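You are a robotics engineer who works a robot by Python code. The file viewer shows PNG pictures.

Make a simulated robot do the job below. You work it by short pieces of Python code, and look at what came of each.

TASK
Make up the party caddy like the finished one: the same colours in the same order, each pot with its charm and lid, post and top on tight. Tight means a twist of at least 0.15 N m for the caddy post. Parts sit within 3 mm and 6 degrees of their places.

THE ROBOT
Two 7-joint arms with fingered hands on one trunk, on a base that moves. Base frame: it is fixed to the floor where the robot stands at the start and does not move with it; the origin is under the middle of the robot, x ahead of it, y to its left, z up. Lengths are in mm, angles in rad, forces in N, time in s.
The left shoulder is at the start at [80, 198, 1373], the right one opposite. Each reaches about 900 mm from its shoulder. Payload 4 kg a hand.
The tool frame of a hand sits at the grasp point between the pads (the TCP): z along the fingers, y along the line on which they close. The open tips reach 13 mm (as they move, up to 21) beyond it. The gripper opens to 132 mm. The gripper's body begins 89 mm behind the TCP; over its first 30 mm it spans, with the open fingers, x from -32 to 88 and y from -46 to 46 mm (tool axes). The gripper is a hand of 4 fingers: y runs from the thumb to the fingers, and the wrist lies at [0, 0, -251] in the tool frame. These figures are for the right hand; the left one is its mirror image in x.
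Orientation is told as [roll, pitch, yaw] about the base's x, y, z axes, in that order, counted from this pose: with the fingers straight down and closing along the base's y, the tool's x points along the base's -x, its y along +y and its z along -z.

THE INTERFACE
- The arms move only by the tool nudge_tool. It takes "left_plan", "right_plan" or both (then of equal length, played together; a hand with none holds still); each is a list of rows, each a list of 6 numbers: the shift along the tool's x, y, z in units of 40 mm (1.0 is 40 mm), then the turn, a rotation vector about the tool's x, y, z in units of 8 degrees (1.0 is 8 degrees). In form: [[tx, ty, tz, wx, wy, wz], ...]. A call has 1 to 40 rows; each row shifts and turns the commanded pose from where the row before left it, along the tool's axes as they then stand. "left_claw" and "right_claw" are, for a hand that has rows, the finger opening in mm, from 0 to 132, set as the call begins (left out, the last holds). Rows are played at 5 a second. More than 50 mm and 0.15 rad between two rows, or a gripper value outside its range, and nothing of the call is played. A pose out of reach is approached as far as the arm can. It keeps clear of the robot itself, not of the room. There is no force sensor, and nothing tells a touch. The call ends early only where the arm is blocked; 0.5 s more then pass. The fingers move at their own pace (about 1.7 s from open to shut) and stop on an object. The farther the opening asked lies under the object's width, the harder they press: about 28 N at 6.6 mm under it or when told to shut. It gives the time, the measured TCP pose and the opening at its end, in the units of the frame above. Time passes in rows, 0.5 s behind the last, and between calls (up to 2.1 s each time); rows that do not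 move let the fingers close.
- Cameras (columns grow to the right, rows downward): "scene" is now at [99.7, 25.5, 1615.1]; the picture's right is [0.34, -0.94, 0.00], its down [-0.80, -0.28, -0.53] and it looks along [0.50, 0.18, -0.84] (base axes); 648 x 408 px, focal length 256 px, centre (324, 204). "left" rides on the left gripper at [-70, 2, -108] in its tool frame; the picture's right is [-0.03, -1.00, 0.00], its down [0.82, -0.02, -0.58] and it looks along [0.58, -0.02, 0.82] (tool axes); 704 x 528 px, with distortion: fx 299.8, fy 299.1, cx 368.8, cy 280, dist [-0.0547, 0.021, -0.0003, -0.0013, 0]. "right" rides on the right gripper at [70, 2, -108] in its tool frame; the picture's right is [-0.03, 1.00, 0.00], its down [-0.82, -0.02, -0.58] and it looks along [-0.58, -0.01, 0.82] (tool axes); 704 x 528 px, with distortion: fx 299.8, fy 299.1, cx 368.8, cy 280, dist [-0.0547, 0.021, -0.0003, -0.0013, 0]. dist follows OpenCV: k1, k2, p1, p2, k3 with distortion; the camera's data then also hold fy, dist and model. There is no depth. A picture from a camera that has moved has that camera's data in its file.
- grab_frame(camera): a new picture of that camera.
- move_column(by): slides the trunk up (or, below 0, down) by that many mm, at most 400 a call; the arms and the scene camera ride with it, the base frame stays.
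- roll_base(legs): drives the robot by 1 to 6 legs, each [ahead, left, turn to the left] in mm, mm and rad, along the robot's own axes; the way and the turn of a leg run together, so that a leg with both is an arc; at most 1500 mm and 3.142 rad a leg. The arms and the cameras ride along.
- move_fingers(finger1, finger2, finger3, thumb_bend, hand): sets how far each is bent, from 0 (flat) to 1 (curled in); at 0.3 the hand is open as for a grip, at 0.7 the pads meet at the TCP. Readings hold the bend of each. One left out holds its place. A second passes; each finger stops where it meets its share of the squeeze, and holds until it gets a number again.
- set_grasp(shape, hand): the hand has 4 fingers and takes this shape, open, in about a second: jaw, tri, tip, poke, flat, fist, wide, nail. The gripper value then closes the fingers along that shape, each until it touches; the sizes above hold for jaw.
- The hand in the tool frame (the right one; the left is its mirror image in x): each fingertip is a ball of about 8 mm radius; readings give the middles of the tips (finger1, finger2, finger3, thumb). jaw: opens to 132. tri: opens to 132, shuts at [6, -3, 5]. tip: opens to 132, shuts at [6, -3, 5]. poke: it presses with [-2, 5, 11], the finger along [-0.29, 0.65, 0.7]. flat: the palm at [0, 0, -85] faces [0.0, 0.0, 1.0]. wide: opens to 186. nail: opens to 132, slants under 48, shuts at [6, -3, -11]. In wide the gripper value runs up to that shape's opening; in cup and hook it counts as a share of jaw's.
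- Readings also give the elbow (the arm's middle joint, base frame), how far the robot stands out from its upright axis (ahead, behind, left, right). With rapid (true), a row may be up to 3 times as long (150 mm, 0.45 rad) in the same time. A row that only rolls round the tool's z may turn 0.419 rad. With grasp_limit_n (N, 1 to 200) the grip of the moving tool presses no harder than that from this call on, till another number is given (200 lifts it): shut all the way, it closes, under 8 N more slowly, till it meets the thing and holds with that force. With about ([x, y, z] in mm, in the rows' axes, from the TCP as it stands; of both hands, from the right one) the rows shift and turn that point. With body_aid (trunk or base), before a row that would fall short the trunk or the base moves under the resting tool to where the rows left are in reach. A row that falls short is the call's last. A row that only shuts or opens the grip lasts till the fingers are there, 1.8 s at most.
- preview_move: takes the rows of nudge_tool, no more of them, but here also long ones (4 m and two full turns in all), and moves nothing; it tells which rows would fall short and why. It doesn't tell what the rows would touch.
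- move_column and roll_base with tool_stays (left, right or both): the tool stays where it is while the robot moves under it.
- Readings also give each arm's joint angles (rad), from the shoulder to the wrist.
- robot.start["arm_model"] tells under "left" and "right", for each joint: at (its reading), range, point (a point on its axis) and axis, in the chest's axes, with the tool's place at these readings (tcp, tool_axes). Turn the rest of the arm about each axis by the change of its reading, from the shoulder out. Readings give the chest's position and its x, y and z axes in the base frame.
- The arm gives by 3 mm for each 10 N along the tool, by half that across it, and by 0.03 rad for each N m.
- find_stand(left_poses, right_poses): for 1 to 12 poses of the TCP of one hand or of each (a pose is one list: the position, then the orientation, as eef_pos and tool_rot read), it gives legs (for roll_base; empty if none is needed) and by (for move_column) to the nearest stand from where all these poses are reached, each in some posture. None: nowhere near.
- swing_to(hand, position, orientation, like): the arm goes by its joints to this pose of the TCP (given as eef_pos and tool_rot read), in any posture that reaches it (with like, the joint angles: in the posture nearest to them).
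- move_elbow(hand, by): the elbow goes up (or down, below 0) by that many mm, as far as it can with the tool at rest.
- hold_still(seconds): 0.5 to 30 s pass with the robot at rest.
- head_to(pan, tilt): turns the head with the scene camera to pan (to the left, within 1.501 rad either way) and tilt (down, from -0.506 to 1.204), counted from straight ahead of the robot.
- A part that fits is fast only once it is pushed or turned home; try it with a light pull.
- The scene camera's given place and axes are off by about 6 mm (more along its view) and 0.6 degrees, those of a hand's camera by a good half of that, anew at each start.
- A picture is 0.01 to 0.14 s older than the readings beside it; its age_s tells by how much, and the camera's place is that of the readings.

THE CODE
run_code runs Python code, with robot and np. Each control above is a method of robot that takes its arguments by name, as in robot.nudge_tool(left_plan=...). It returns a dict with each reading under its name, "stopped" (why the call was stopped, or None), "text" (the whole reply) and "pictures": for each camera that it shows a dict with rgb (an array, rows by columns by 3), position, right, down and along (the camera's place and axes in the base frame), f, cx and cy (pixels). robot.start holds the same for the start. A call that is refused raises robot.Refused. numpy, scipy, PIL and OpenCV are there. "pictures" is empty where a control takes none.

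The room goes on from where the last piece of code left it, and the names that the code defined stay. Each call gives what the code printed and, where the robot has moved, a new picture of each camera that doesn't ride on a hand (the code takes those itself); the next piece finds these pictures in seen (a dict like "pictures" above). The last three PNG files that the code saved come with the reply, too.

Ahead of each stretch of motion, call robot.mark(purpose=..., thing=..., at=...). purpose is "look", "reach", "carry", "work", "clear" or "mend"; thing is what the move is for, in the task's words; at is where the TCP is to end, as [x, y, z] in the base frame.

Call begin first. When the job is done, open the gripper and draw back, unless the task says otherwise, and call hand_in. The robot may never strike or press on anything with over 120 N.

Request:
begin()

```text
The code runs in /workdir/runs/start0.
time_s: 0.0
left_eef_pos: [327.2, 379.5, 990.7]
left_tool_rot: [0.001, 0.0, 0.0]
left_width: 131.9
left_shape: jaw
left_bend: [0.3, 0.3, 0.3, 0.3]
left_fingertips: [[-17.8, 73.8, 4.3], [17.4, 74.7, 4.5], [17.6, -74.0, 4.4], [-18.0, -73.7, 5.0]]
left_joint angles: [0.637, -0.707, 1.34, 1.426, 1.847, 2.861, 2.78]
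left_elbow: [97.2, 211.0, 1128.8]
right_eef_pos: [317.0, 21.0, 991.7]
right_tool_rot: [0.0, -0.001, 0.0]
right_width: 131.8
right_shape: jaw
right_bend: [0.3, 0.3, 0.3, 0.3]
right_fingertips: [[18.5, 74.4, 5.4], [-17.6, 74.3, 5.4], [-17.9, -74.1, 4.9], [17.9, -74.0, 5.3]]
right_joint angles: [-0.744, -0.635, 1.326, 1.368, 1.847, 2.861, 1.021]
right_elbow: [104.5, -175.6, 1130.8]
trunk travel left (down, up): [-782.0, 58.0]
robot x, y, heading: [0.5, 0.3, 0.001]
stands out: [421.0, 275.0, 464.0, 349.0]
chest position: [0.3, 1.9, 1371.7]
chest axes: [[1.0, 0.0, -0.0009], [0.0, 1.0, -0.0007], [0.0009, 0.0007, 1.0]]
head pan, tilt: [0.344, 1.005]
at 0 s; pictures: scene
```

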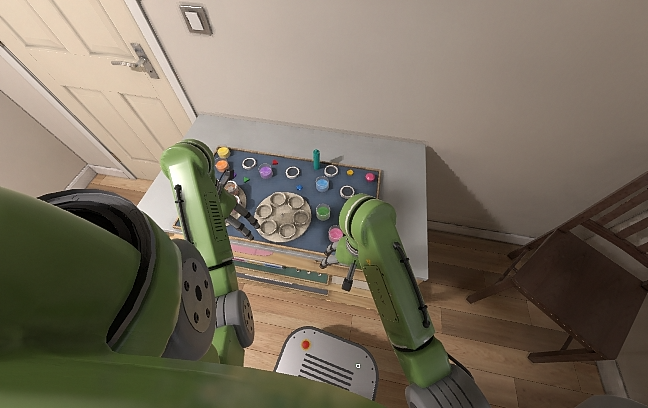

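```python
from PIL import Image
import cv2, json
print(robot.start.keys())
for k,v in robot.start.items():
    if k not in('pictures',): print(k, v)
def save(p,name,scale=1,crop=None):
    im=Image.fromarray(p['rgb'])
    if crop: im=im.crop(crop)
    if scale!=1: im=im.resize((int(im.width*scale),int(im.height*scale)),Image.LANCZOS)
    im.save(name)
P={}
for c in ['scene','left','right']:
    r=robot.grab_frame(camera=c)
    p=r['pictures'][c]; P[c]=p
    print(c,{k:v for k,v in p.items() if k!='rgb'})
save(P['scene'],'s.png',5,(150,110,440,300))
save(P['left'],'l.png',2)
save(P['right'],'r.png',2)
```

```text
dict_keys(['stopped', 'text', 'time_s', 'left_eef_pos', 'left_tool_rot', 'left_width', 'left_shape', 'left_bend', 'left_fingertips', 'left_joint angles', 'left_elbow', 'right_eef_pos', 'right_tool_rot', 'right_width', 'right_shape', 'right_bend', 'right_fingertips', 'right_joint angles', 'right_elbow', 'trunk travel left (down, up)', 'robot x, y, heading', 'stands out', 'chest position', 'chest axes', 'head pan, tilt', 'pictures', 'arm_model'])
stopped None
text time_s: 0.0
left_eef_pos: [327.2, 379.5, 990.7]
left_tool_rot: [0.001, 0.0, 0.0]
left_width: 131.9
left_shape: jaw
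left_bend: [0.3, 0.3, 0.3, 0.3]
left_fingertips: [[-17.8, 73.8, 4.3], [17.4, 74.7, 4.5], [17.6, -74.0, 4.4], [-18.0, -73.7, 5.0]]
left_joint angles: [0.637, -0.707, 1.34, 1.426, 1.847, 2.861, 2.78]
left_elbow: [97.2, 211.0, 1128.8]
right_eef_pos: [317.0, 21.0, 991.7]
right_tool_rot: [0.0, -0.001, 0.0]
right_width: 131.8
right_shape: jaw
right_bend: [0.3, 0.3, 0.3, 0.3]
right_fingertips: [[18.5, 74.4, 5.4], [-17.6, 74.3, 5.4], [-17.9, -74.1, 4.9], [17.9, -74.0, 5.3]]
right_joint angles: [-0.744, -0.635, 1.326, 1.368, 1.847, 2.861, 1.021]
right_elbow: [104.5, -175.6, 1130.8]
trunk travel left (down, up): [-782.0, 58.0]
robot x, y, heading: [0.5, 0.3, 0.001]
stands out: [421.0, 275.0, 464.0, 349.0]
chest position: [0.3, 1.9, 1371.7]
chest axes: [[1.0, 0.0, -0.0009], [0.0, 1.0, -0.0007], [0.0009, 0.0007, 1.0]]
head pan, tilt: [0.344, 1.005]
time_s 0.0
left_eef_pos [327.2, 379.5, 990.7]
left_tool_rot [0.001, 0.0, 0.0]
left_width 131.9
left_shape jaw
left_bend [0.3, 0.3, 0.3, 0.3]
left_fingertips [[-17.8, 73.8, 4.3], [17.4, 74.7, 4.5], [17.6, -74.0, 4.4], [-18.0, -73.7, 5.0]]
left_joint angles [0.637, -0.707, 1.34, 1.426, 1.847, 2.861, 2.78]
left_elbow [97.2, 211.0, 1128.8]
right_eef_pos [317.0, 21.0, 991.7]
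right_tool_rot [0.0, -0.001, 0.0]
right_width 131.8
right_shape jaw
right_bend [0.3, 0.3, 0.3, 0.3]
right_fingertips [[18.5, 74.4, 5.4], [-17.6, 74.3, 5.4], [-17.9, -74.1, 4.9], [17.9, -74.0, 5.3]]
right_joint angles [-0.744, -0.635, 1.326, 1.368, 1.847, 2.861, 1.021]
right_elbow [104.5, -175.6, 1130.8]
trunk travel left (down, up) [-782.0, 58.0]
robot x, y, heading [0.5, 0.3, 0.001]
stands out [421.0, 275.0, 464.0, 349.0]
chest position [0.3, 1.9, 1371.7]
chest axes [[1.0, 0.0, -0.0009], [0.0, 1.0, -0.0007], [0.0009, 0.0007, 1.0]]
head pan, tilt [0.344, 1.005]
arm_model {'left': {'at': [0.63792, -0.70616, 1.34094, 1.42541, 1.84708, 2.8599, 2.77996], 'range': [[-1.8675, 1.8675], [-1.15192, 2.16421], [-0.45379, 1.65806], [0.03491, 2.56563], [-2.86234, 2.86234], [-2.86234, 2.86234], [-3.00197, 3.00197]], 'point': [[78.6, 196.5, 100.4], [78.7, 196.6, 0.3], [-8.7, 131.8, -127.6], [94.7, 208.5, -241.3], [177.5, 269.9, -227.0], [324.6, 378.8, -129.3], [324.6, 378.9, -199.3]], 'axis': [[-0.0009, -0.0007, 1.0], [0.5955, -0.8034, 0.0], [0.5955, -0.8034, 0.0], [0.5955, -0.8034, 0.0], [-0.7086, -0.5252, -0.4712], [-0.8105, -0.3067, 0.4991], [-0.0011, -0.0007, 1.0]], 'slides': [False, False, False, False, False, False, False], 'tcp': [324.8, 379.0, -380.6], 'tool_axes': [[-1.0, -0.0001, -0.0011], [-0.0001, 1.0, 0.0007], [0.0011, 0.0007, -1.0]]}, 'right': {'at': [-0.74438, -0.6346, 1.32628, 1.36886, 1.84708, 2.8599, 1.02067], 'range': [[-1.8675, 1.8675], [-1.15192, 2.16421], [-0.45379, 1.65806], [0.03491, 2.56563], [-2.86234, 2.86234], [-2.86234, 2.86234], [-3.00197, 3.00197]], 'point': [[78.6, -198.5, 100.1], [78.7, -198.5, 0.1], [5.6, -265.8, -135.3], [104.9, -174.4, -241.5], [180.7, -104.5, -227.2], [315.3, 19.4, -129.4], [315.4, 19.5, -199.4]], 'axis': [[0.0009, 0.0007, -1.0], [0.6775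, -0.7356, 0.0001], [0.6775, -0.7356, 0.0001], [0.6775, -0.7356, 0.0001], [0.6487, 0.5975, 0.4714], [0.4534, 0.7386, -0.4989], [0.0011, 0.001, -1.0]], 'slides': [False, False, False, False, False, False, False], 'tcp': [315.6, 19.7, -380.8], 'tool_axes': [[-1.0, 0.0001, -0.0011], [0.0001, 1.0, 0.001], [0.0011, 0.001, -1.0]]}}
scene {'position': array([  99.7,   25.5, 1615.1]), 'right': array([ 3.370e-01, -9.415e-01,  3.000e-04]), 'down': array([-0.7955, -0.2849, -0.5348]), 'along': array([ 0.5036,  0.1799, -0.845 ]), 'f': 256.1, 'cx': 324.0, 'cy': 204.0, 'age_s': 0.1}
left {'position': array([ 396.8,  382.1, 1098.9]), 'right': array([ 2.690e-02, -9.997e-01,  5.000e-04]), 'down': array([-0.8158, -0.0216,  0.5779]), 'along': array([-0.5777, -0.0159, -0.8161]), 'f': 299.8, 'cx': 368.8, 'cy': 280.0, 'fy': 299.1, 'dist': array([-0.0547,  0.021 , -0.0003, -0.0013,  0.    ]), 'model': 'radial', 'age_s': 0.081}
right {'position': array([ 248.9,   23.1, 1100.1]), 'right': array([ 2.360e-02,  9.997e-01, -8.000e-04]), 'down': array([ 0.8159, -0.0188,  0.5778]), 'along': array([ 0.5777, -0.0143, -0.8162]), 'f': 299.8, 'cx': 368.8, 'cy': 280.0, 'fy': 299.1, 'dist': array([-0.0547,  0.021 , -0.0003, -0.0013,  0.    ]), 'model': 'radial', 'age_s': 0.083}
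at 0 s; pictures: s.png, l.png, r.png
```

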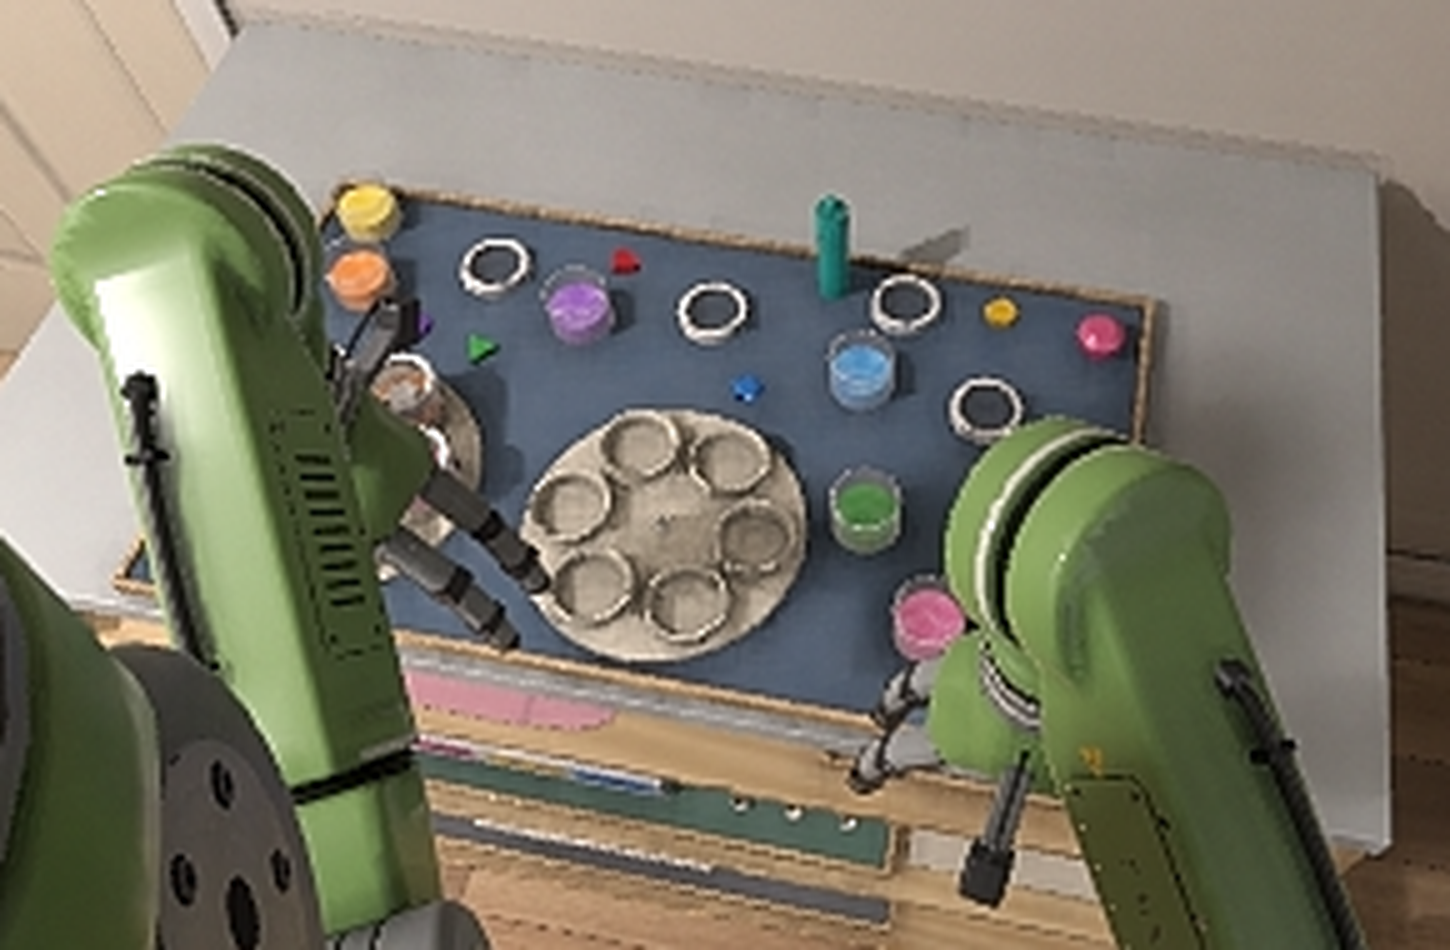

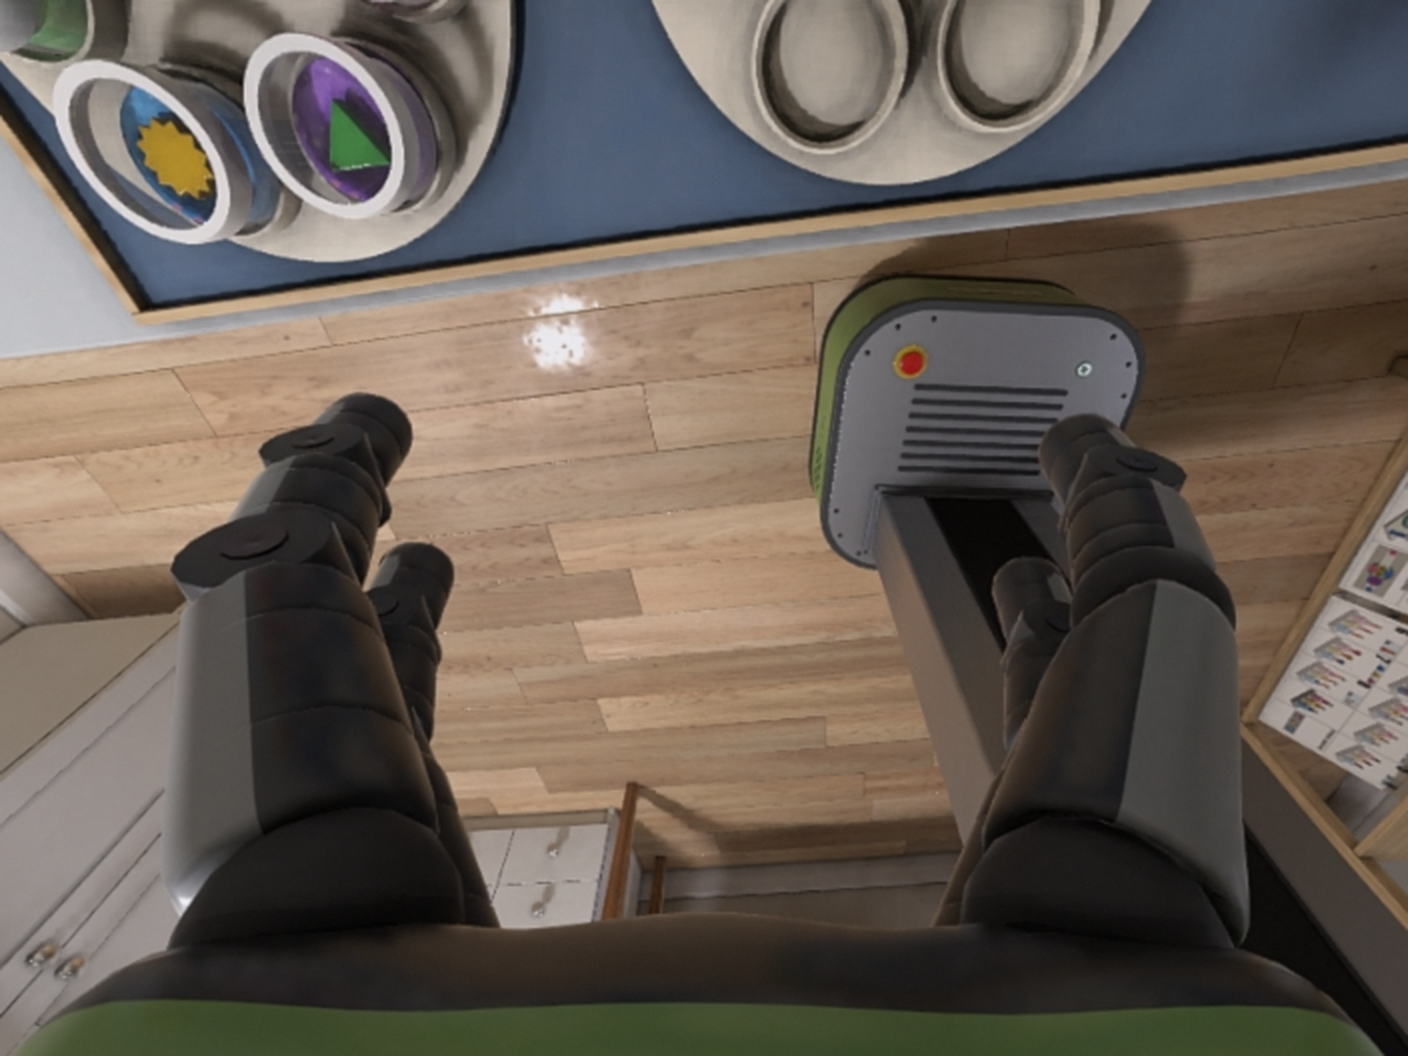

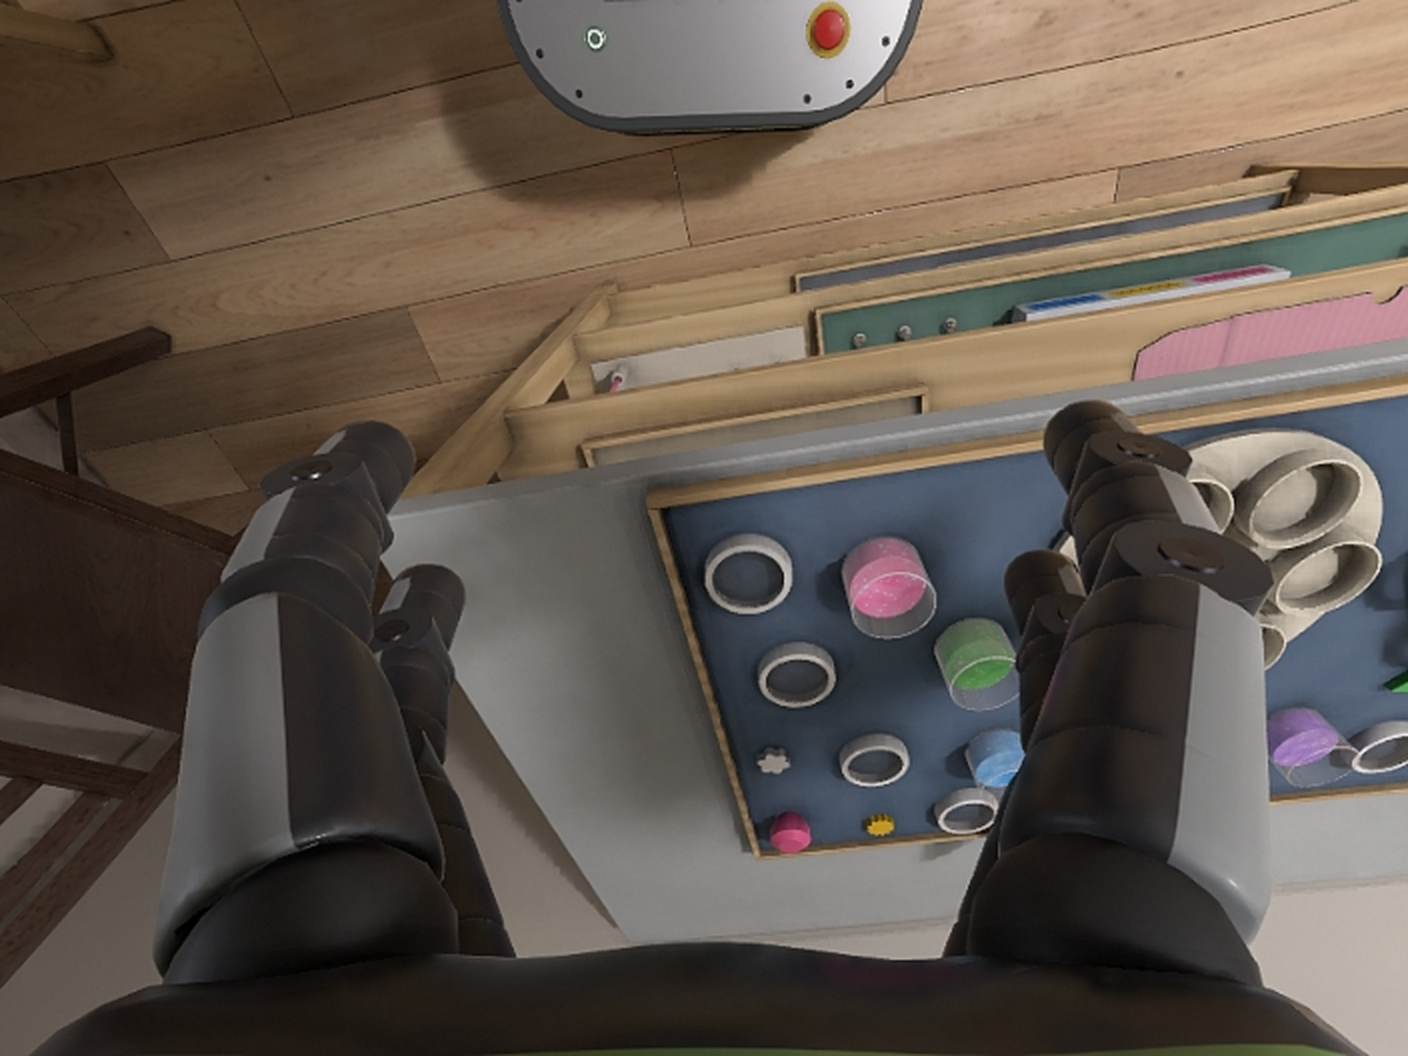

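```python
from scipy.spatial.transform import Rotation as Rot
def ray(p,u,v):
    if 'dist' in p:
        K=np.array([[p['f'],0,p['cx']],[0,p['fy'],p['cy']],[0,0,1]])
        x,y=cv2.undistortPointsIter(np.array([[[u,v]]],float),K,np.array(p['dist']),None,None,(3,50,1e-9))[0,0]
    else:
        x,y=(u-p['cx'])/p['f'],(v-p['cy'])/p['f']
    d=np.array(p['along'])+x*np.array(p['right'])+y*np.array(p['down'])
    return np.array(p['position'],float),d/np.linalg.norm(d)
def onz(p,u,v,z):
    o,d=ray(p,u,v); return o+d*(z-o[2])/d[2]
def proj(p,X):
    X=np.atleast_2d(np.array(X,float))-p['position']
    c=np.stack([X@p['right'],X@p['down'],X@p['along']],1)
    x,y=c[:,0]/c[:,2],c[:,1]/c[:,2]
    if 'dist' in p:
        k1,k2,p1,p2,k3=p['dist']; r2=x*x+y*y; s=1+k1*r2+k2*r2*r2+k3*r2**3
        x,y=x*s+2*p1*x*y+p2*(r2+2*x*x), y*s+p1*(r2+2*y*y)+2*p2*x*y
        return np.stack([p['f']*x+p['cx'],p['fy']*y+p['cy']],1)
    return np.stack([p['f']*x+p['cx'],p['f']*y+p['cy']],1)
def tri(obs):
    A=np.zeros((3,3));b=np.zeros(3);R=[]
    for p,u,v in obs:
        o,d=ray(p,u,v);M=np.eye(3)-np.outer(d,d);A+=M;b+=M@o;R.append((o,M))
    X=np.linalg.solve(A,b)
    return X,[round(float(np.linalg.norm(M@(X-o))),1) for o,M in R]
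np.set_printoptions(precision=1,suppress=True)
S=lambda x,y:(P['scene'],150+x/5-.5+.1,110+y/5-.4)
Rr=lambda x,y:(P['right'],x/2-.25,y/2-.25)
L=lambda x,y:(P['left'],x/2-.25,y/2-.25)
print('sun',tri([S(1001,311),Rr(880,826)]))
print('pinktop',tri([S(1101,334),Rr(790,836)]))
print('corner',tri([S(1155,299),Rr(757,856)]))
print('lid',tri([S(987,407),Rr(874,762)]))
print('lid',tri([S(905,302),Rr(968,814)]))
print('green',tri([S(866,504),Rr(978,664)]))
print('pink',tri([S(930,615),Rr(888,592)]))
print('corner',tri([S(116,587),L(138,322)]))
print('socket',tri([S(686,603),L(1018,40)]))
print('socket',tri([S(592,586),L(830,65)]))
save(P['right'],'r.png',4,(300,200,704,460))
save(P['left'],'l.png',4,(0,0,350,200))
```

```text
sun (array([778.1, 149.2, 789.3]), [4.9, 4.9])
pinktop (array([770.3,  63.7, 802.8]), [5.4, 5.4])
corner (array([833.7,  32.4, 787.8]), [4.2, 4.2])
lid (array([683.3, 132.7, 786. ]), [4.4, 4.4])
lid (array([761.2, 228.4, 789. ]), [4.1, 4.1])
green (array([566.8, 194.5, 786.7]), [2.6, 2.6])
pink (array([493.2, 118.6, 791.2]), [3.4, 3.4])
corner (array([316.6, 686. , 785.4]), [0.7, 0.7])
socket (array([432.1, 280.6, 815.9]), [0.9, 0.9])
socket (array([422.7, 348.5, 814.1]), [0.9, 0.9])
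at 0 s; pictures: r.png, l.png
```

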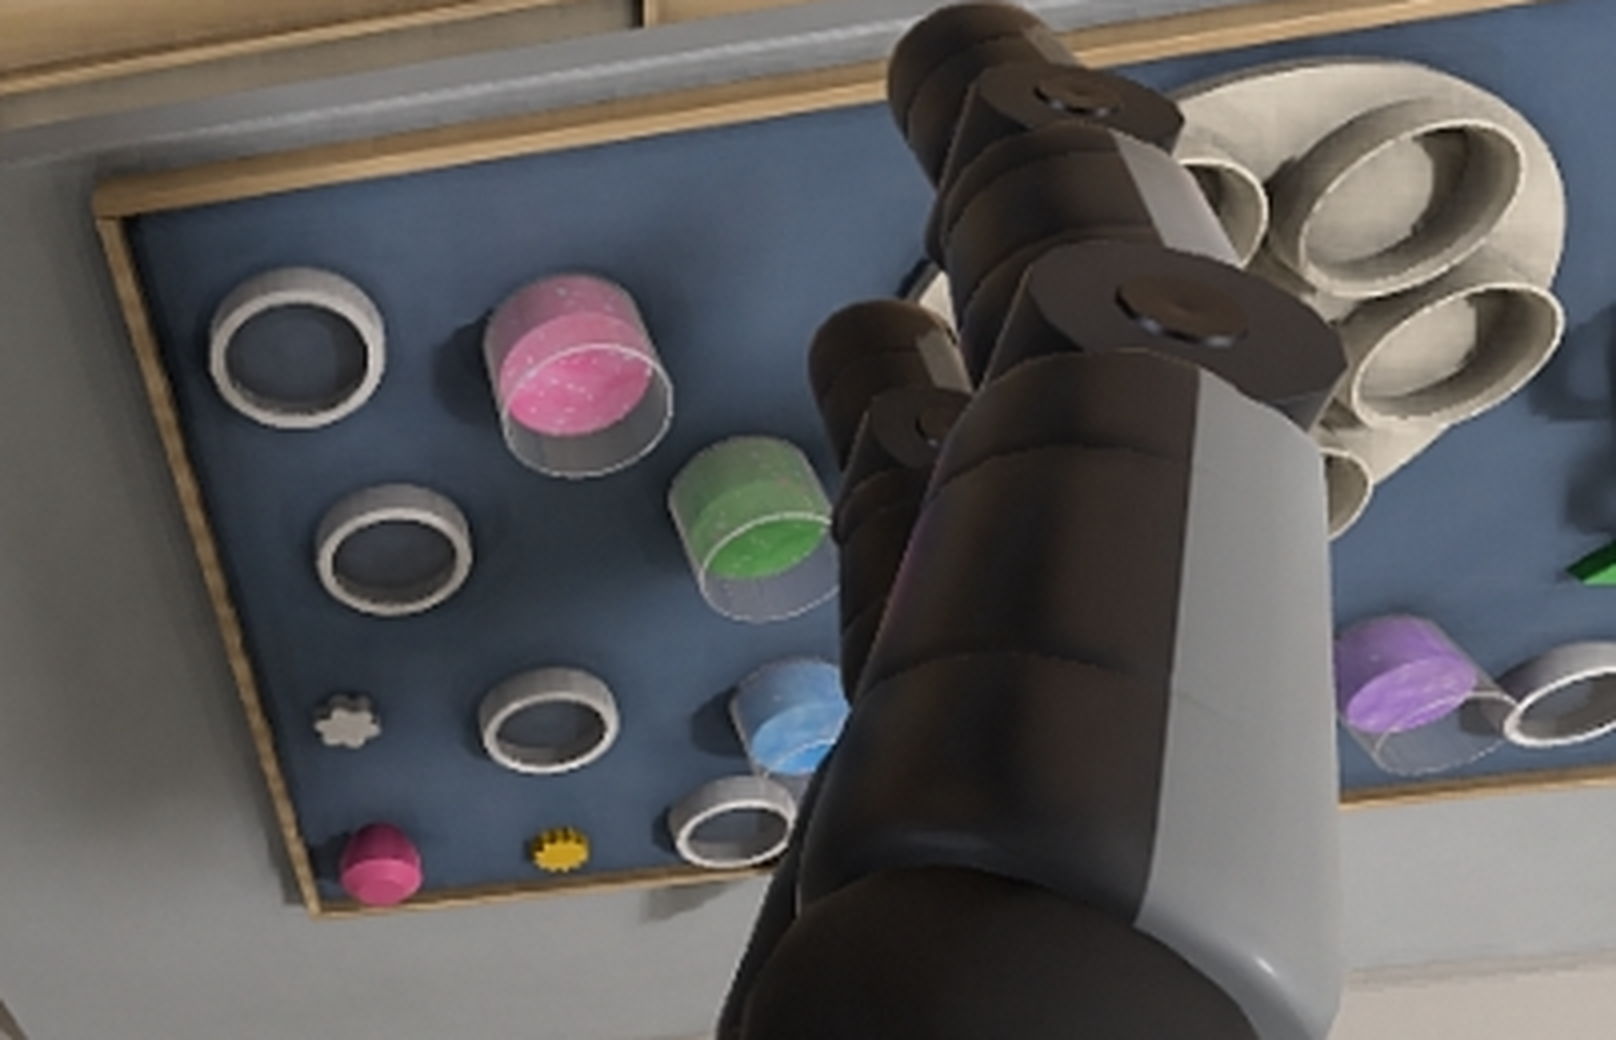

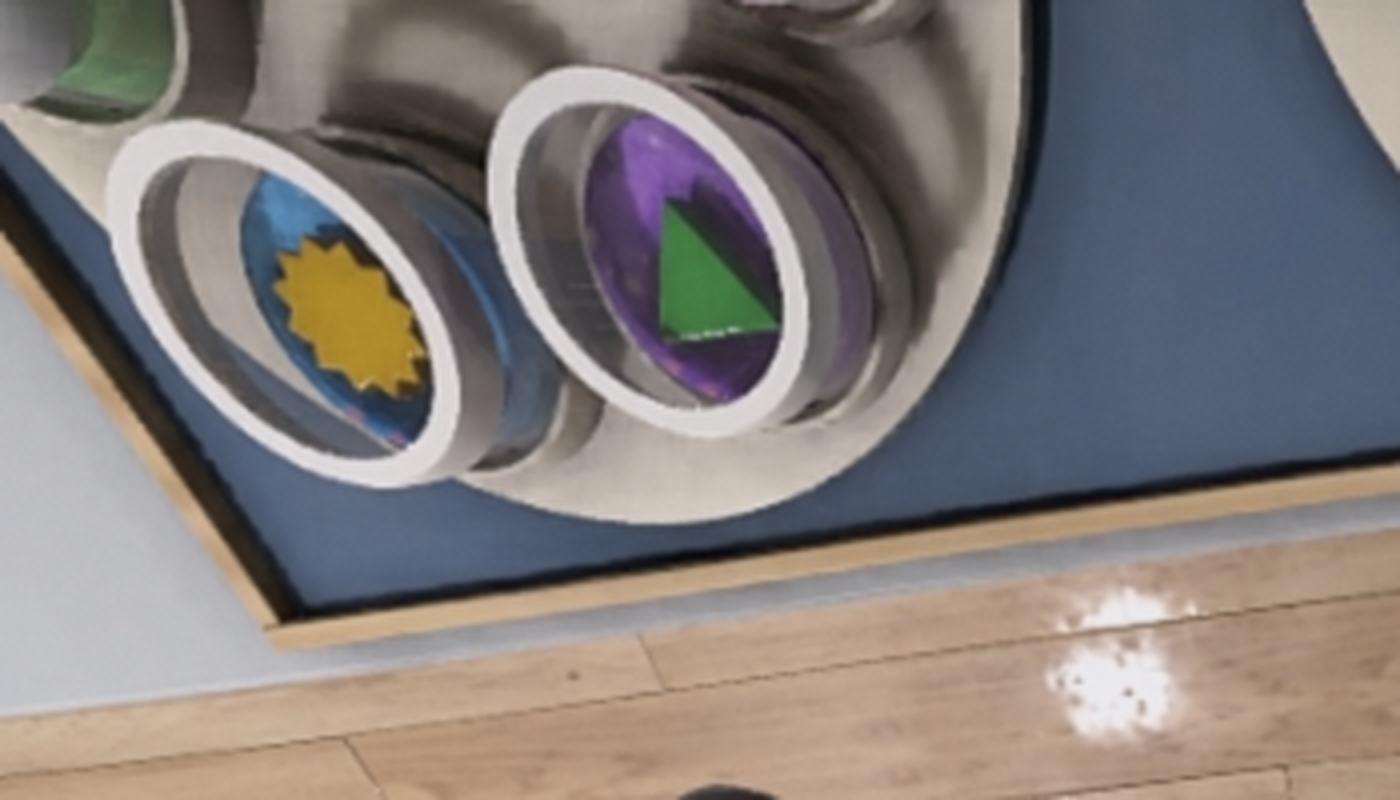

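```python
from PIL import ImageDraw
def ortho(p,z,xr,yr,s=1.5,grid=50,name=None):
    xs=np.arange(xr[1],xr[0],-1/s); ys=np.arange(yr[1],yr[0],-1/s)
    X,Y=np.meshgrid(xs,ys,indexing='ij')
    pts=np.stack([X.ravel(),Y.ravel(),np.full(X.size,z)],1)
    uv=proj(p,pts).astype(np.float32)
    c=(pts-p['position']); dep=c@p['along']; 
    bad=(dep<=0)|(np.hypot(c@p['right'],c@p['down'])>1.7*dep)
    uv[bad]=-10
    im=cv2.remap(p['rgb'],uv[:,0].reshape(X.shape),uv[:,1].reshape(X.shape),cv2.INTER_CUBIC)
    im=Image.fromarray(im); d=ImageDraw.Draw(im)
    if grid:
        for x in np.arange(np.ceil(xr[0]/grid)*grid,xr[1],grid):
            d.text((2,(xr[1]-x)*s-5),'%d'%x,fill=(255,255,0))
            for y in np.arange(np.ceil(yr[0]/grid)*grid,yr[1],grid):
                a,b=(yr[1]-y)*s,(xr[1]-x)*s
                d.line([a-3,b,a+3,b],fill=(255,255,0));d.line([a,b-3,a,b+3],fill=(255,255,0))
        for y in np.arange(np.ceil(yr[0]/grid)*grid,yr[1],grid):
            d.text(((yr[1]-y)*s-8,2),'%d'%y,fill=(255,255,0))
    if name: im.save(name)
    return im
ortho(P['scene'],785,(250,950),(-150,850),1.5,name='o.png')
print(onz(P['scene'],318,328,250),onz(P['scene'],318,328,200),onz(P['right'],360,60,200))
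print(tri([(P['scene'],306,344.5),Rr(829,29)]),tri([(P['scene'],306,344.5),L(911,362)]))
```

```text
[236.4 104.7 250. ] [241.4 107.6 200. ] [221.9   1.9 200. ]
(array([149.2, 125.3, 286.1]), [5.2, 5.2]) (array([151.1, 132.6, 260.7]), [0.4, 0.4])
at 0 s; pictures: o.png
```

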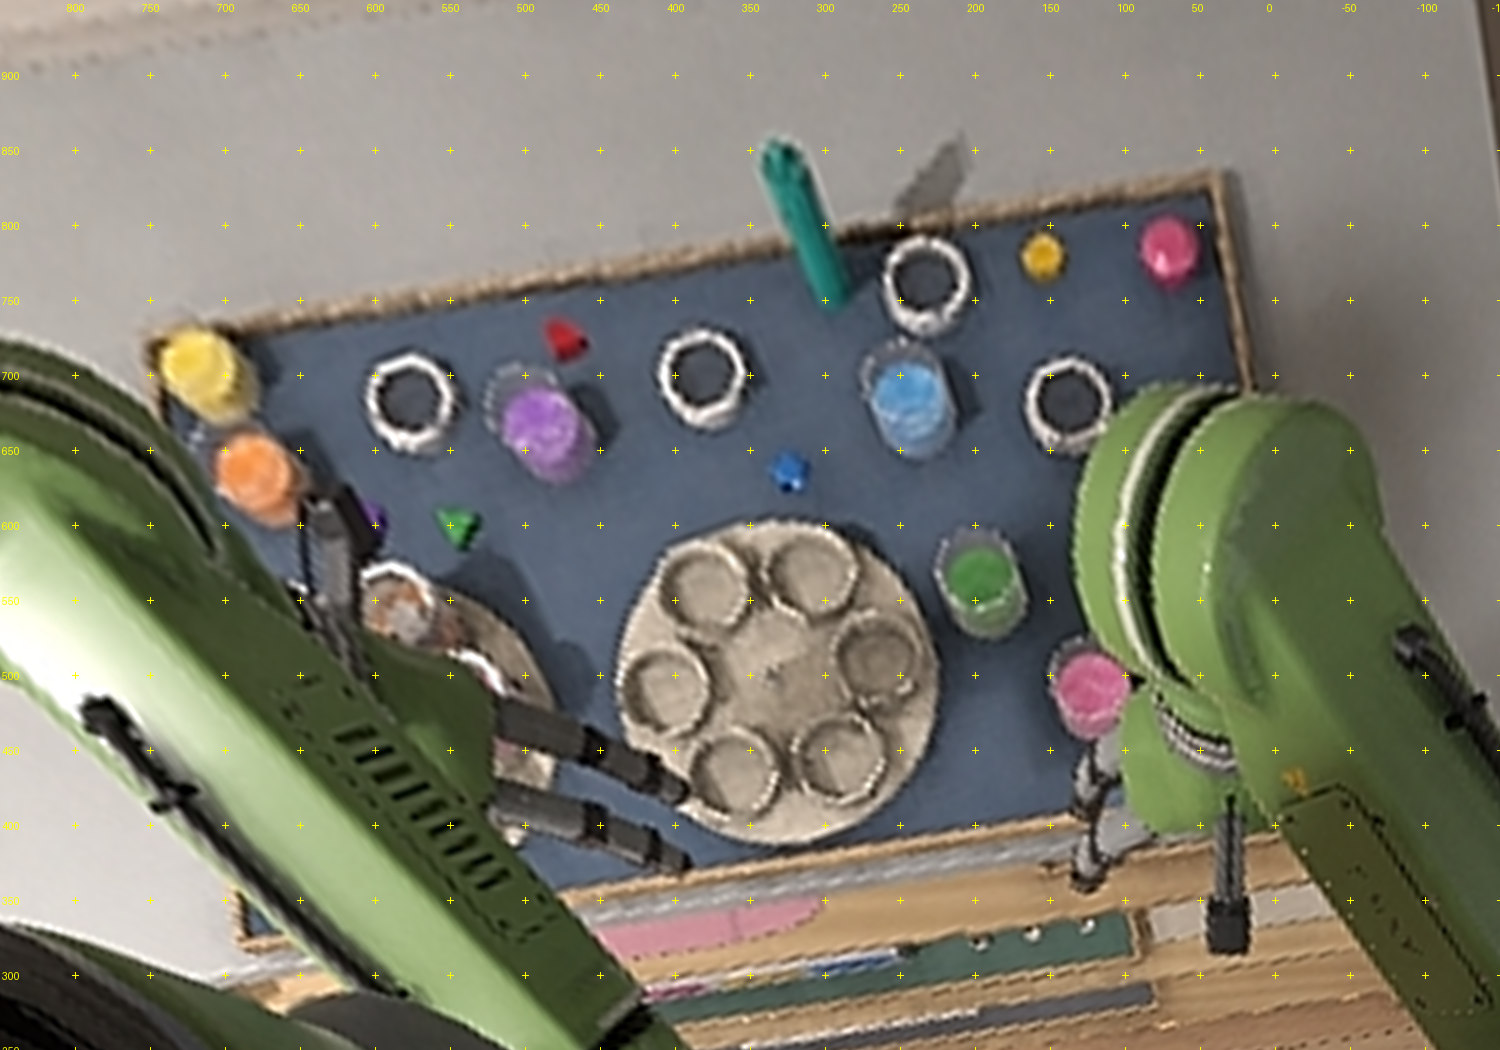

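```python
from scipy.optimize import least_squares
AM=robot.start['arm_model']
R0=np.diag([-1.,1,-1])
def rpy2R(r): return Rot.from_euler('xyz',r).as_matrix()@R0
def R2rpy(R): return Rot.from_matrix(R@R0.T).as_euler('xyz')
def fk(h,q,full=False):
    m=AM[h]; R=np.eye(3); t=np.zeros(3); pts=[]
    for i in range(7):
        a=np.array(m['axis'][i]);a=a/np.linalg.norm(a);p=np.array(m['point'][i])
        pts.append(R@p+t)
        Ri=Rot.from_rotvec(a*(q[i]-m['at'][i])).as_matrix()
        t=t+R@(p-Ri@p); R=R@Ri
    out=(R@np.array(m['tcp'])+t, R@np.array(m['tool_axes']).T)
    return out+(pts,) if full else out
def ik(h,pos,R,q0=None):
    m=AM[h]; rg=np.array(m['range']); q0=np.array(m['at'] if q0 is None else q0)
    q0=np.clip(q0,rg[:,0]+1e-3,rg[:,1]-1e-3)
    def f(q):
        p,Rq=fk(h,q); return np.r_[(p-pos),200*Rot.from_matrix(Rq@R.T).as_rotvec(),0.2*(q-q0)]
    s=least_squares(f,q0,bounds=(rg[:,0],rg[:,1]))
    return s.x,np.linalg.norm(s.fun[:6])
np.set_printoptions(precision=2,suppress=True)
for dz in (-250,-300,-350,-400,-450,-500,-580):
    row=[]
    for r in (200,250,300,350,400,450,500,550,600,630):
        q,e=ik('right',np.array([78.7+r,-198.5,dz]),rpy2R([0,0,0]))
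        row.append('%5.1f'%e)
    print(dz,row)
q,e=ik('right',np.array([78.7+500,-198.5,-450]),rpy2R([0,0,0]));print(q)
q,e=ik('left',np.array([78.7+500,198.5,-450]),rpy2R([0,0,0]));print(q)
# shelf edges
for z in (0,100,150,200): print(z,onz(*Rr(610,287),z),onz(*Rr(1250,168),z))
print(tri([S(890,920),Rr(795,277)]),tri([S(890,870),Rr(815,313)]))
for u,v in [(700,132),(600,130),(800,125)]: print(onz(*Rr(u,v),200))
```

```text
-250 [' 68.3', ' 51.7', ' 50.7', ' 48.0', ' 35.0', '  4.1', '  0.0', '  0.0', '  0.0', '  0.0']
-300 [' 40.0', ' 22.1', ' 23.3', ' 19.0', '  4.0', '  0.0', '  0.0', '  0.0', '  0.0', '  0.0']
-350 [' 10.1', '  0.0', '  0.0', '  0.0', '  0.0', '  0.0', '  0.0', '  0.0', '  0.0', '  0.0']
-400 ['  0.0', '  0.0', '  0.0', '  0.0', '  0.0', '  0.0', '  0.0', '  0.0', '  0.0', '  0.3']
-450 ['  0.0', '  0.0', '  0.0', '  0.0', '  0.0', '  0.0', '  0.0', '  0.0', '  0.0', '  8.8']
-500 ['  0.0', '  0.0', '  0.0', '  0.0', '  0.0', '  0.0', '  0.0', '  0.0', '  1.7', ' 20.0']
-580 ['  0.0', '  0.0', '  0.0', '  0.0', '  0.0', '  0.0', '  0.0', '  0.0', ' 25.5', ' 43.8']
[0.   0.22 0.73 0.84 2.33 2.26 0.76]
[ 0.07  0.66 -0.21  1.53  1.85  2.86  3.  ]
0 [ 447.02 -201.75    0.  ] [287.8  829.08   0.  ]
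100 [ 429.01 -181.31  100.  ] [284.27 755.82 100.  ]
150 [ 420.01 -171.09  150.  ] [282.5  719.18 150.  ]
200 [ 411.   -160.87  200.  ] [280.73 682.55 200.  ]
(array([398.33, 103.47, 257.18]), [10.8, 10.8]) (array([449.72, 127.72, 238.4 ]), [6.6, 6.6])
[233.08 -23.96 200.  ]
[ 227.58 -147.64  200.  ]
[228.47  99.77 200.  ]
at 0 s; pictures: none, as the robot has not moved
```

```python
robot.mark(purpose="reach",thing="stand before the party caddy",at=[409,343,991])
r=robot.roll_base(legs=[[120,265,0.155]])
print(r['text'])
r=robot.head_to(pan=0.0,tilt=1.05)
print(r['text'])
PICS=[dict(P['scene'],cam='scene'),dict(P['left'],cam='left'),dict(P['right'],cam='right')]
def grab(c):
    global ST
    r=robot.grab_frame(camera=c); p=dict(r['pictures'][c]); p['cam']=c; ST=r
    p['st']={k:v for k,v in r.items() if k not in('pictures','text')}
    p['id']=len(PICS); PICS.append(p); return p
s1,l1,r1=grab('scene'),grab('left'),grab('right')
save(s1,'s.png',4,(140,80,500,330));save(l1,'l.png',2);save(r1,'r.png',2)
```

```text
time_s: 6.5
left_eef_pos: [355.0, 683.9, 991.3]
left_tool_rot: [-0.003, 0.001, 0.162]
left_width: 131.9
left_shape: jaw
left_bend: [0.3, 0.3, 0.3, 0.3]
left_fingertips: [[-17.8, 73.8, 4.3], [17.4, 74.7, 4.5], [17.6, -74.0, 4.4], [-18.0, -73.7, 5.0]]
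left_joint angles: [0.637, -0.707, 1.344, 1.422, 1.847, 2.861, 2.779]
left_elbow: [153.0, 478.2, 1129.6]
right_eef_pos: [402.3, 327.8, 990.5]
right_tool_rot: [-0.002, 0.001, 0.16]
right_width: 131.8
right_shape: jaw
right_bend: [0.3, 0.3, 0.3, 0.3]
right_fingertips: [[18.5, 74.4, 5.4], [-17.6, 74.3, 5.4], [-17.9, -74.1, 4.9], [17.9, -74.0, 5.3]]
right_joint angles: [-0.745, -0.635, 1.328, 1.367, 1.847, 2.861, 1.019]
right_elbow: [222.7, 101.6, 1132.8]
trunk travel left (down, up): [-782.0, 58.0]
robot x, y, heading: [95.6, 256.9, 0.158]
stands out: [422.0, 275.0, 464.0, 349.0]
chest position: [93.8, 258.2, 1371.8]
chest axes: [[0.9871, 0.1604, -0.0009], [-0.1604, 0.9871, -0.0007], [0.0008, 0.0008, 1.0]]
head pan, tilt: [0.344, 1.005]
stopped in leg 1: the robot was blocked (the scanner: something stands in the base's way); the commanded pose is now the measured one
time_s: 7.8
left_eef_pos: [354.9, 683.9, 991.3]
left_tool_rot: [-0.003, 0.001, 0.162]
left_width: 131.9
left_shape: jaw
left_bend: [0.3, 0.3, 0.3, 0.3]
left_fingertips: [[-17.8, 73.8, 4.3], [17.4, 74.7, 4.5], [17.6, -74.0, 4.4], [-18.0, -73.7, 5.0]]
left_joint angles: [0.637, -0.707, 1.344, 1.422, 1.847, 2.861, 2.779]
left_elbow: [153.0, 478.2, 1129.6]
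right_eef_pos: [402.3, 327.9, 990.5]
right_tool_rot: [-0.002, 0.001, 0.16]
right_width: 131.8
right_shape: jaw
right_bend: [0.3, 0.3, 0.3, 0.3]
right_fingertips: [[18.5, 74.4, 5.4], [-17.6, 74.3, 5.4], [-17.9, -74.1, 4.9], [17.9, -74.0, 5.3]]
right_joint angles: [-0.745, -0.635, 1.328, 1.367, 1.847, 2.861, 1.019]
right_elbow: [222.7, 101.6, 1132.8]
trunk travel left (down, up): [-782.0, 58.0]
robot x, y, heading: [95.6, 256.9, 0.158]
stands out: [422.0, 275.0, 464.0, 349.0]
chest position: [93.8, 258.3, 1371.8]
chest axes: [[0.9871, 0.1604, -0.0009], [-0.1604, 0.9871, -0.0007], [0.0008, 0.0008, 1.0]]
head pan, tilt: [-0.002, 1.052]
at 8 s; pictures: scene, s.png, l.png, r.png
```

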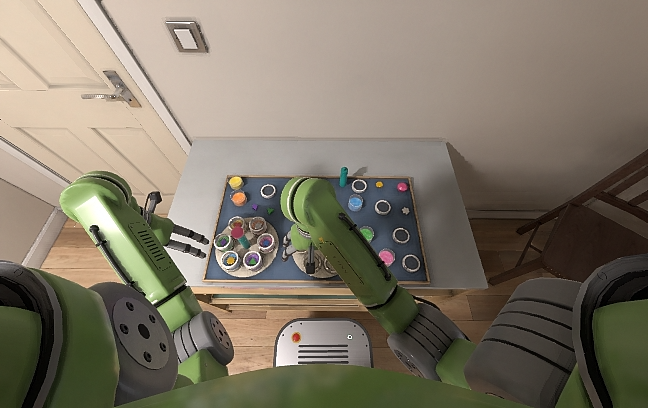

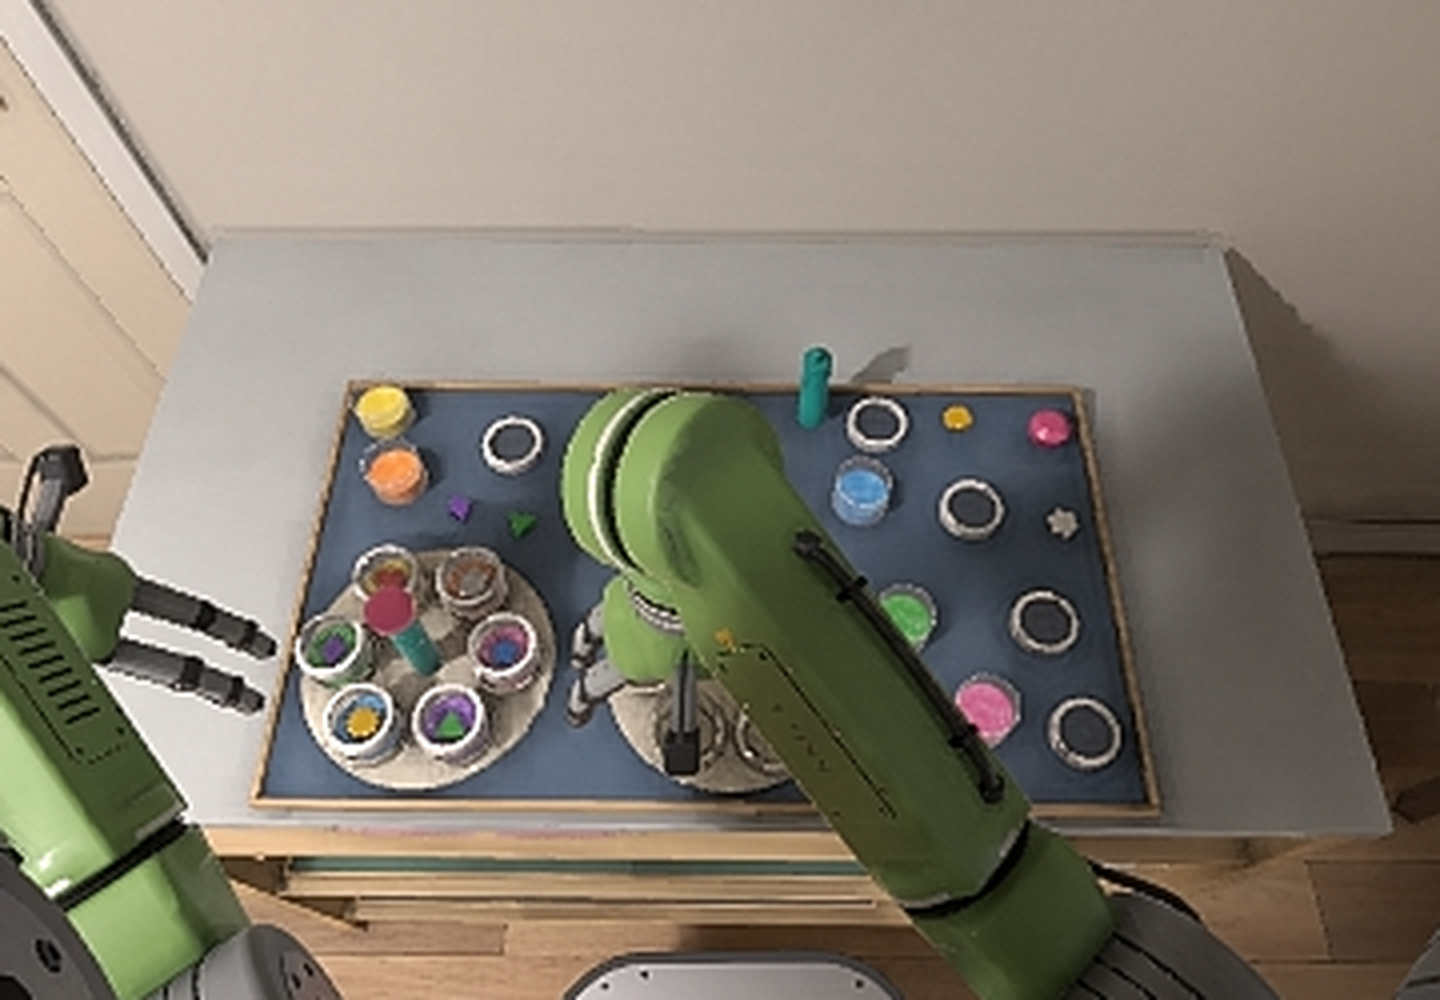

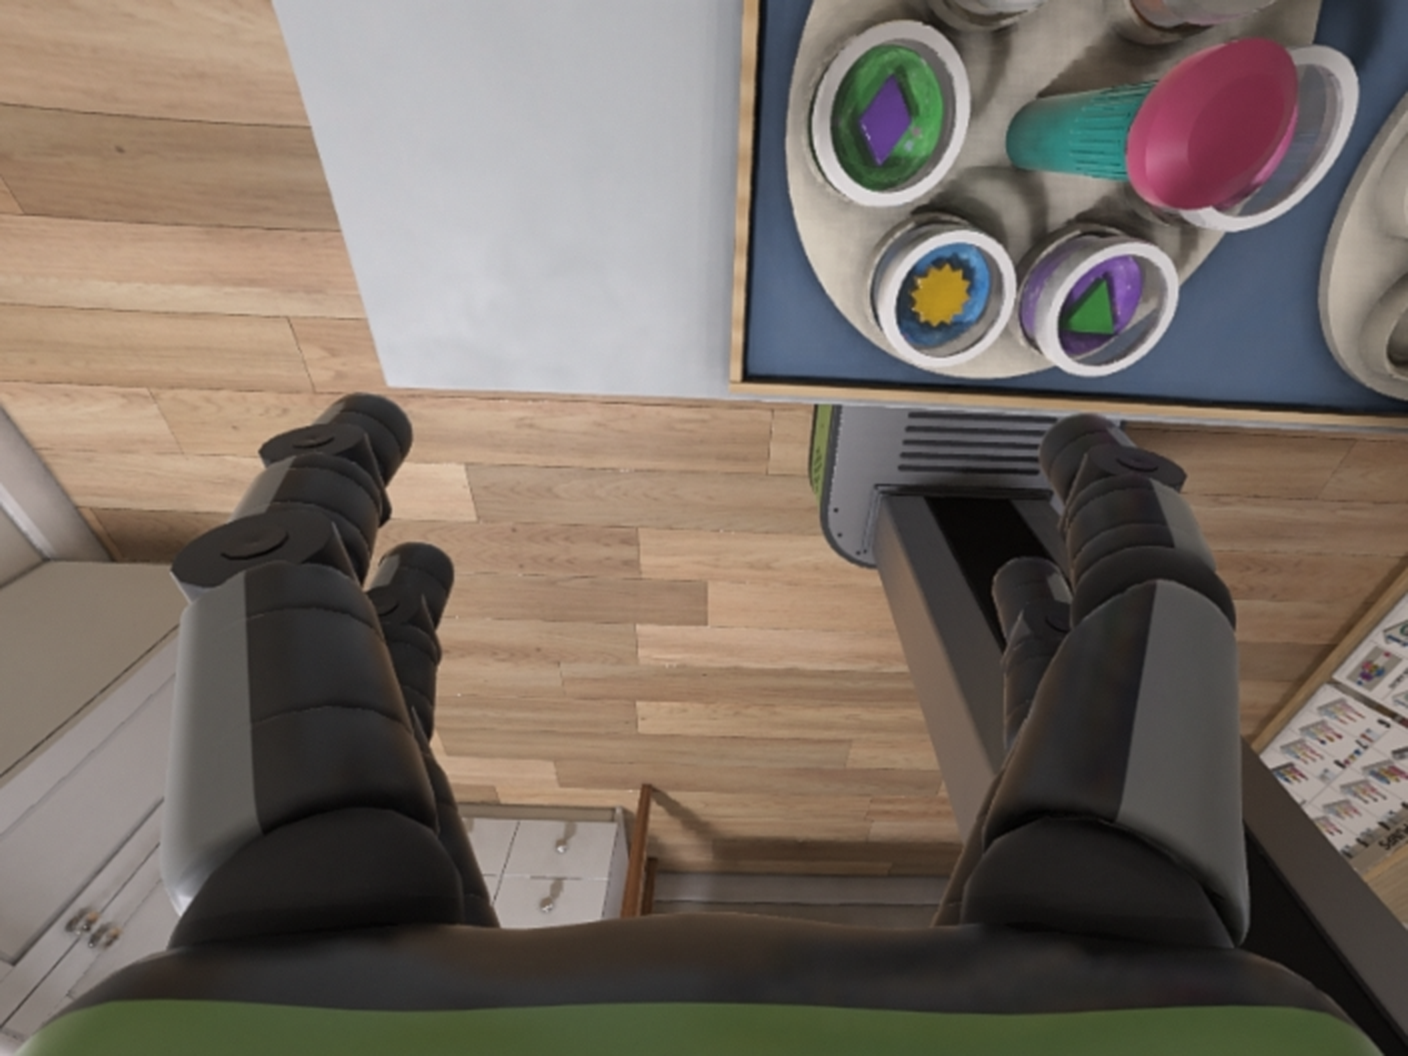

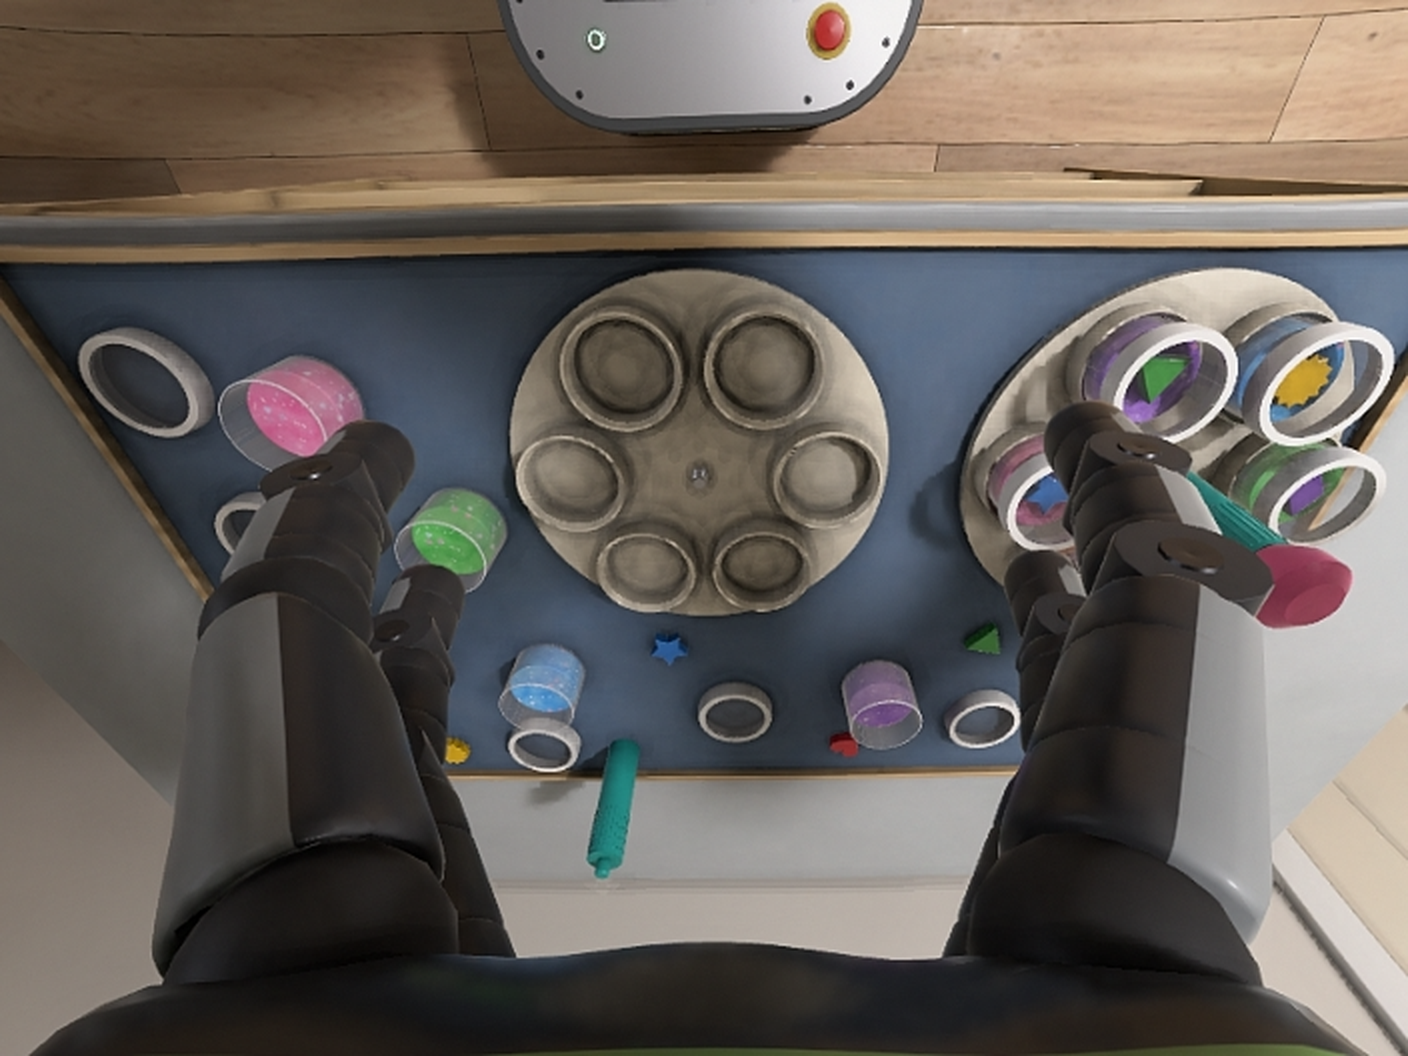

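```python
save(s1,'s.png',14,(208,208,288,284));save(l1,'l.png',4.5,(380,0,704,210));save(r1,'r.png',6,(240,120,480,450))
```

```text
at 8 s; pictures: s.png, l.png, r.png
```

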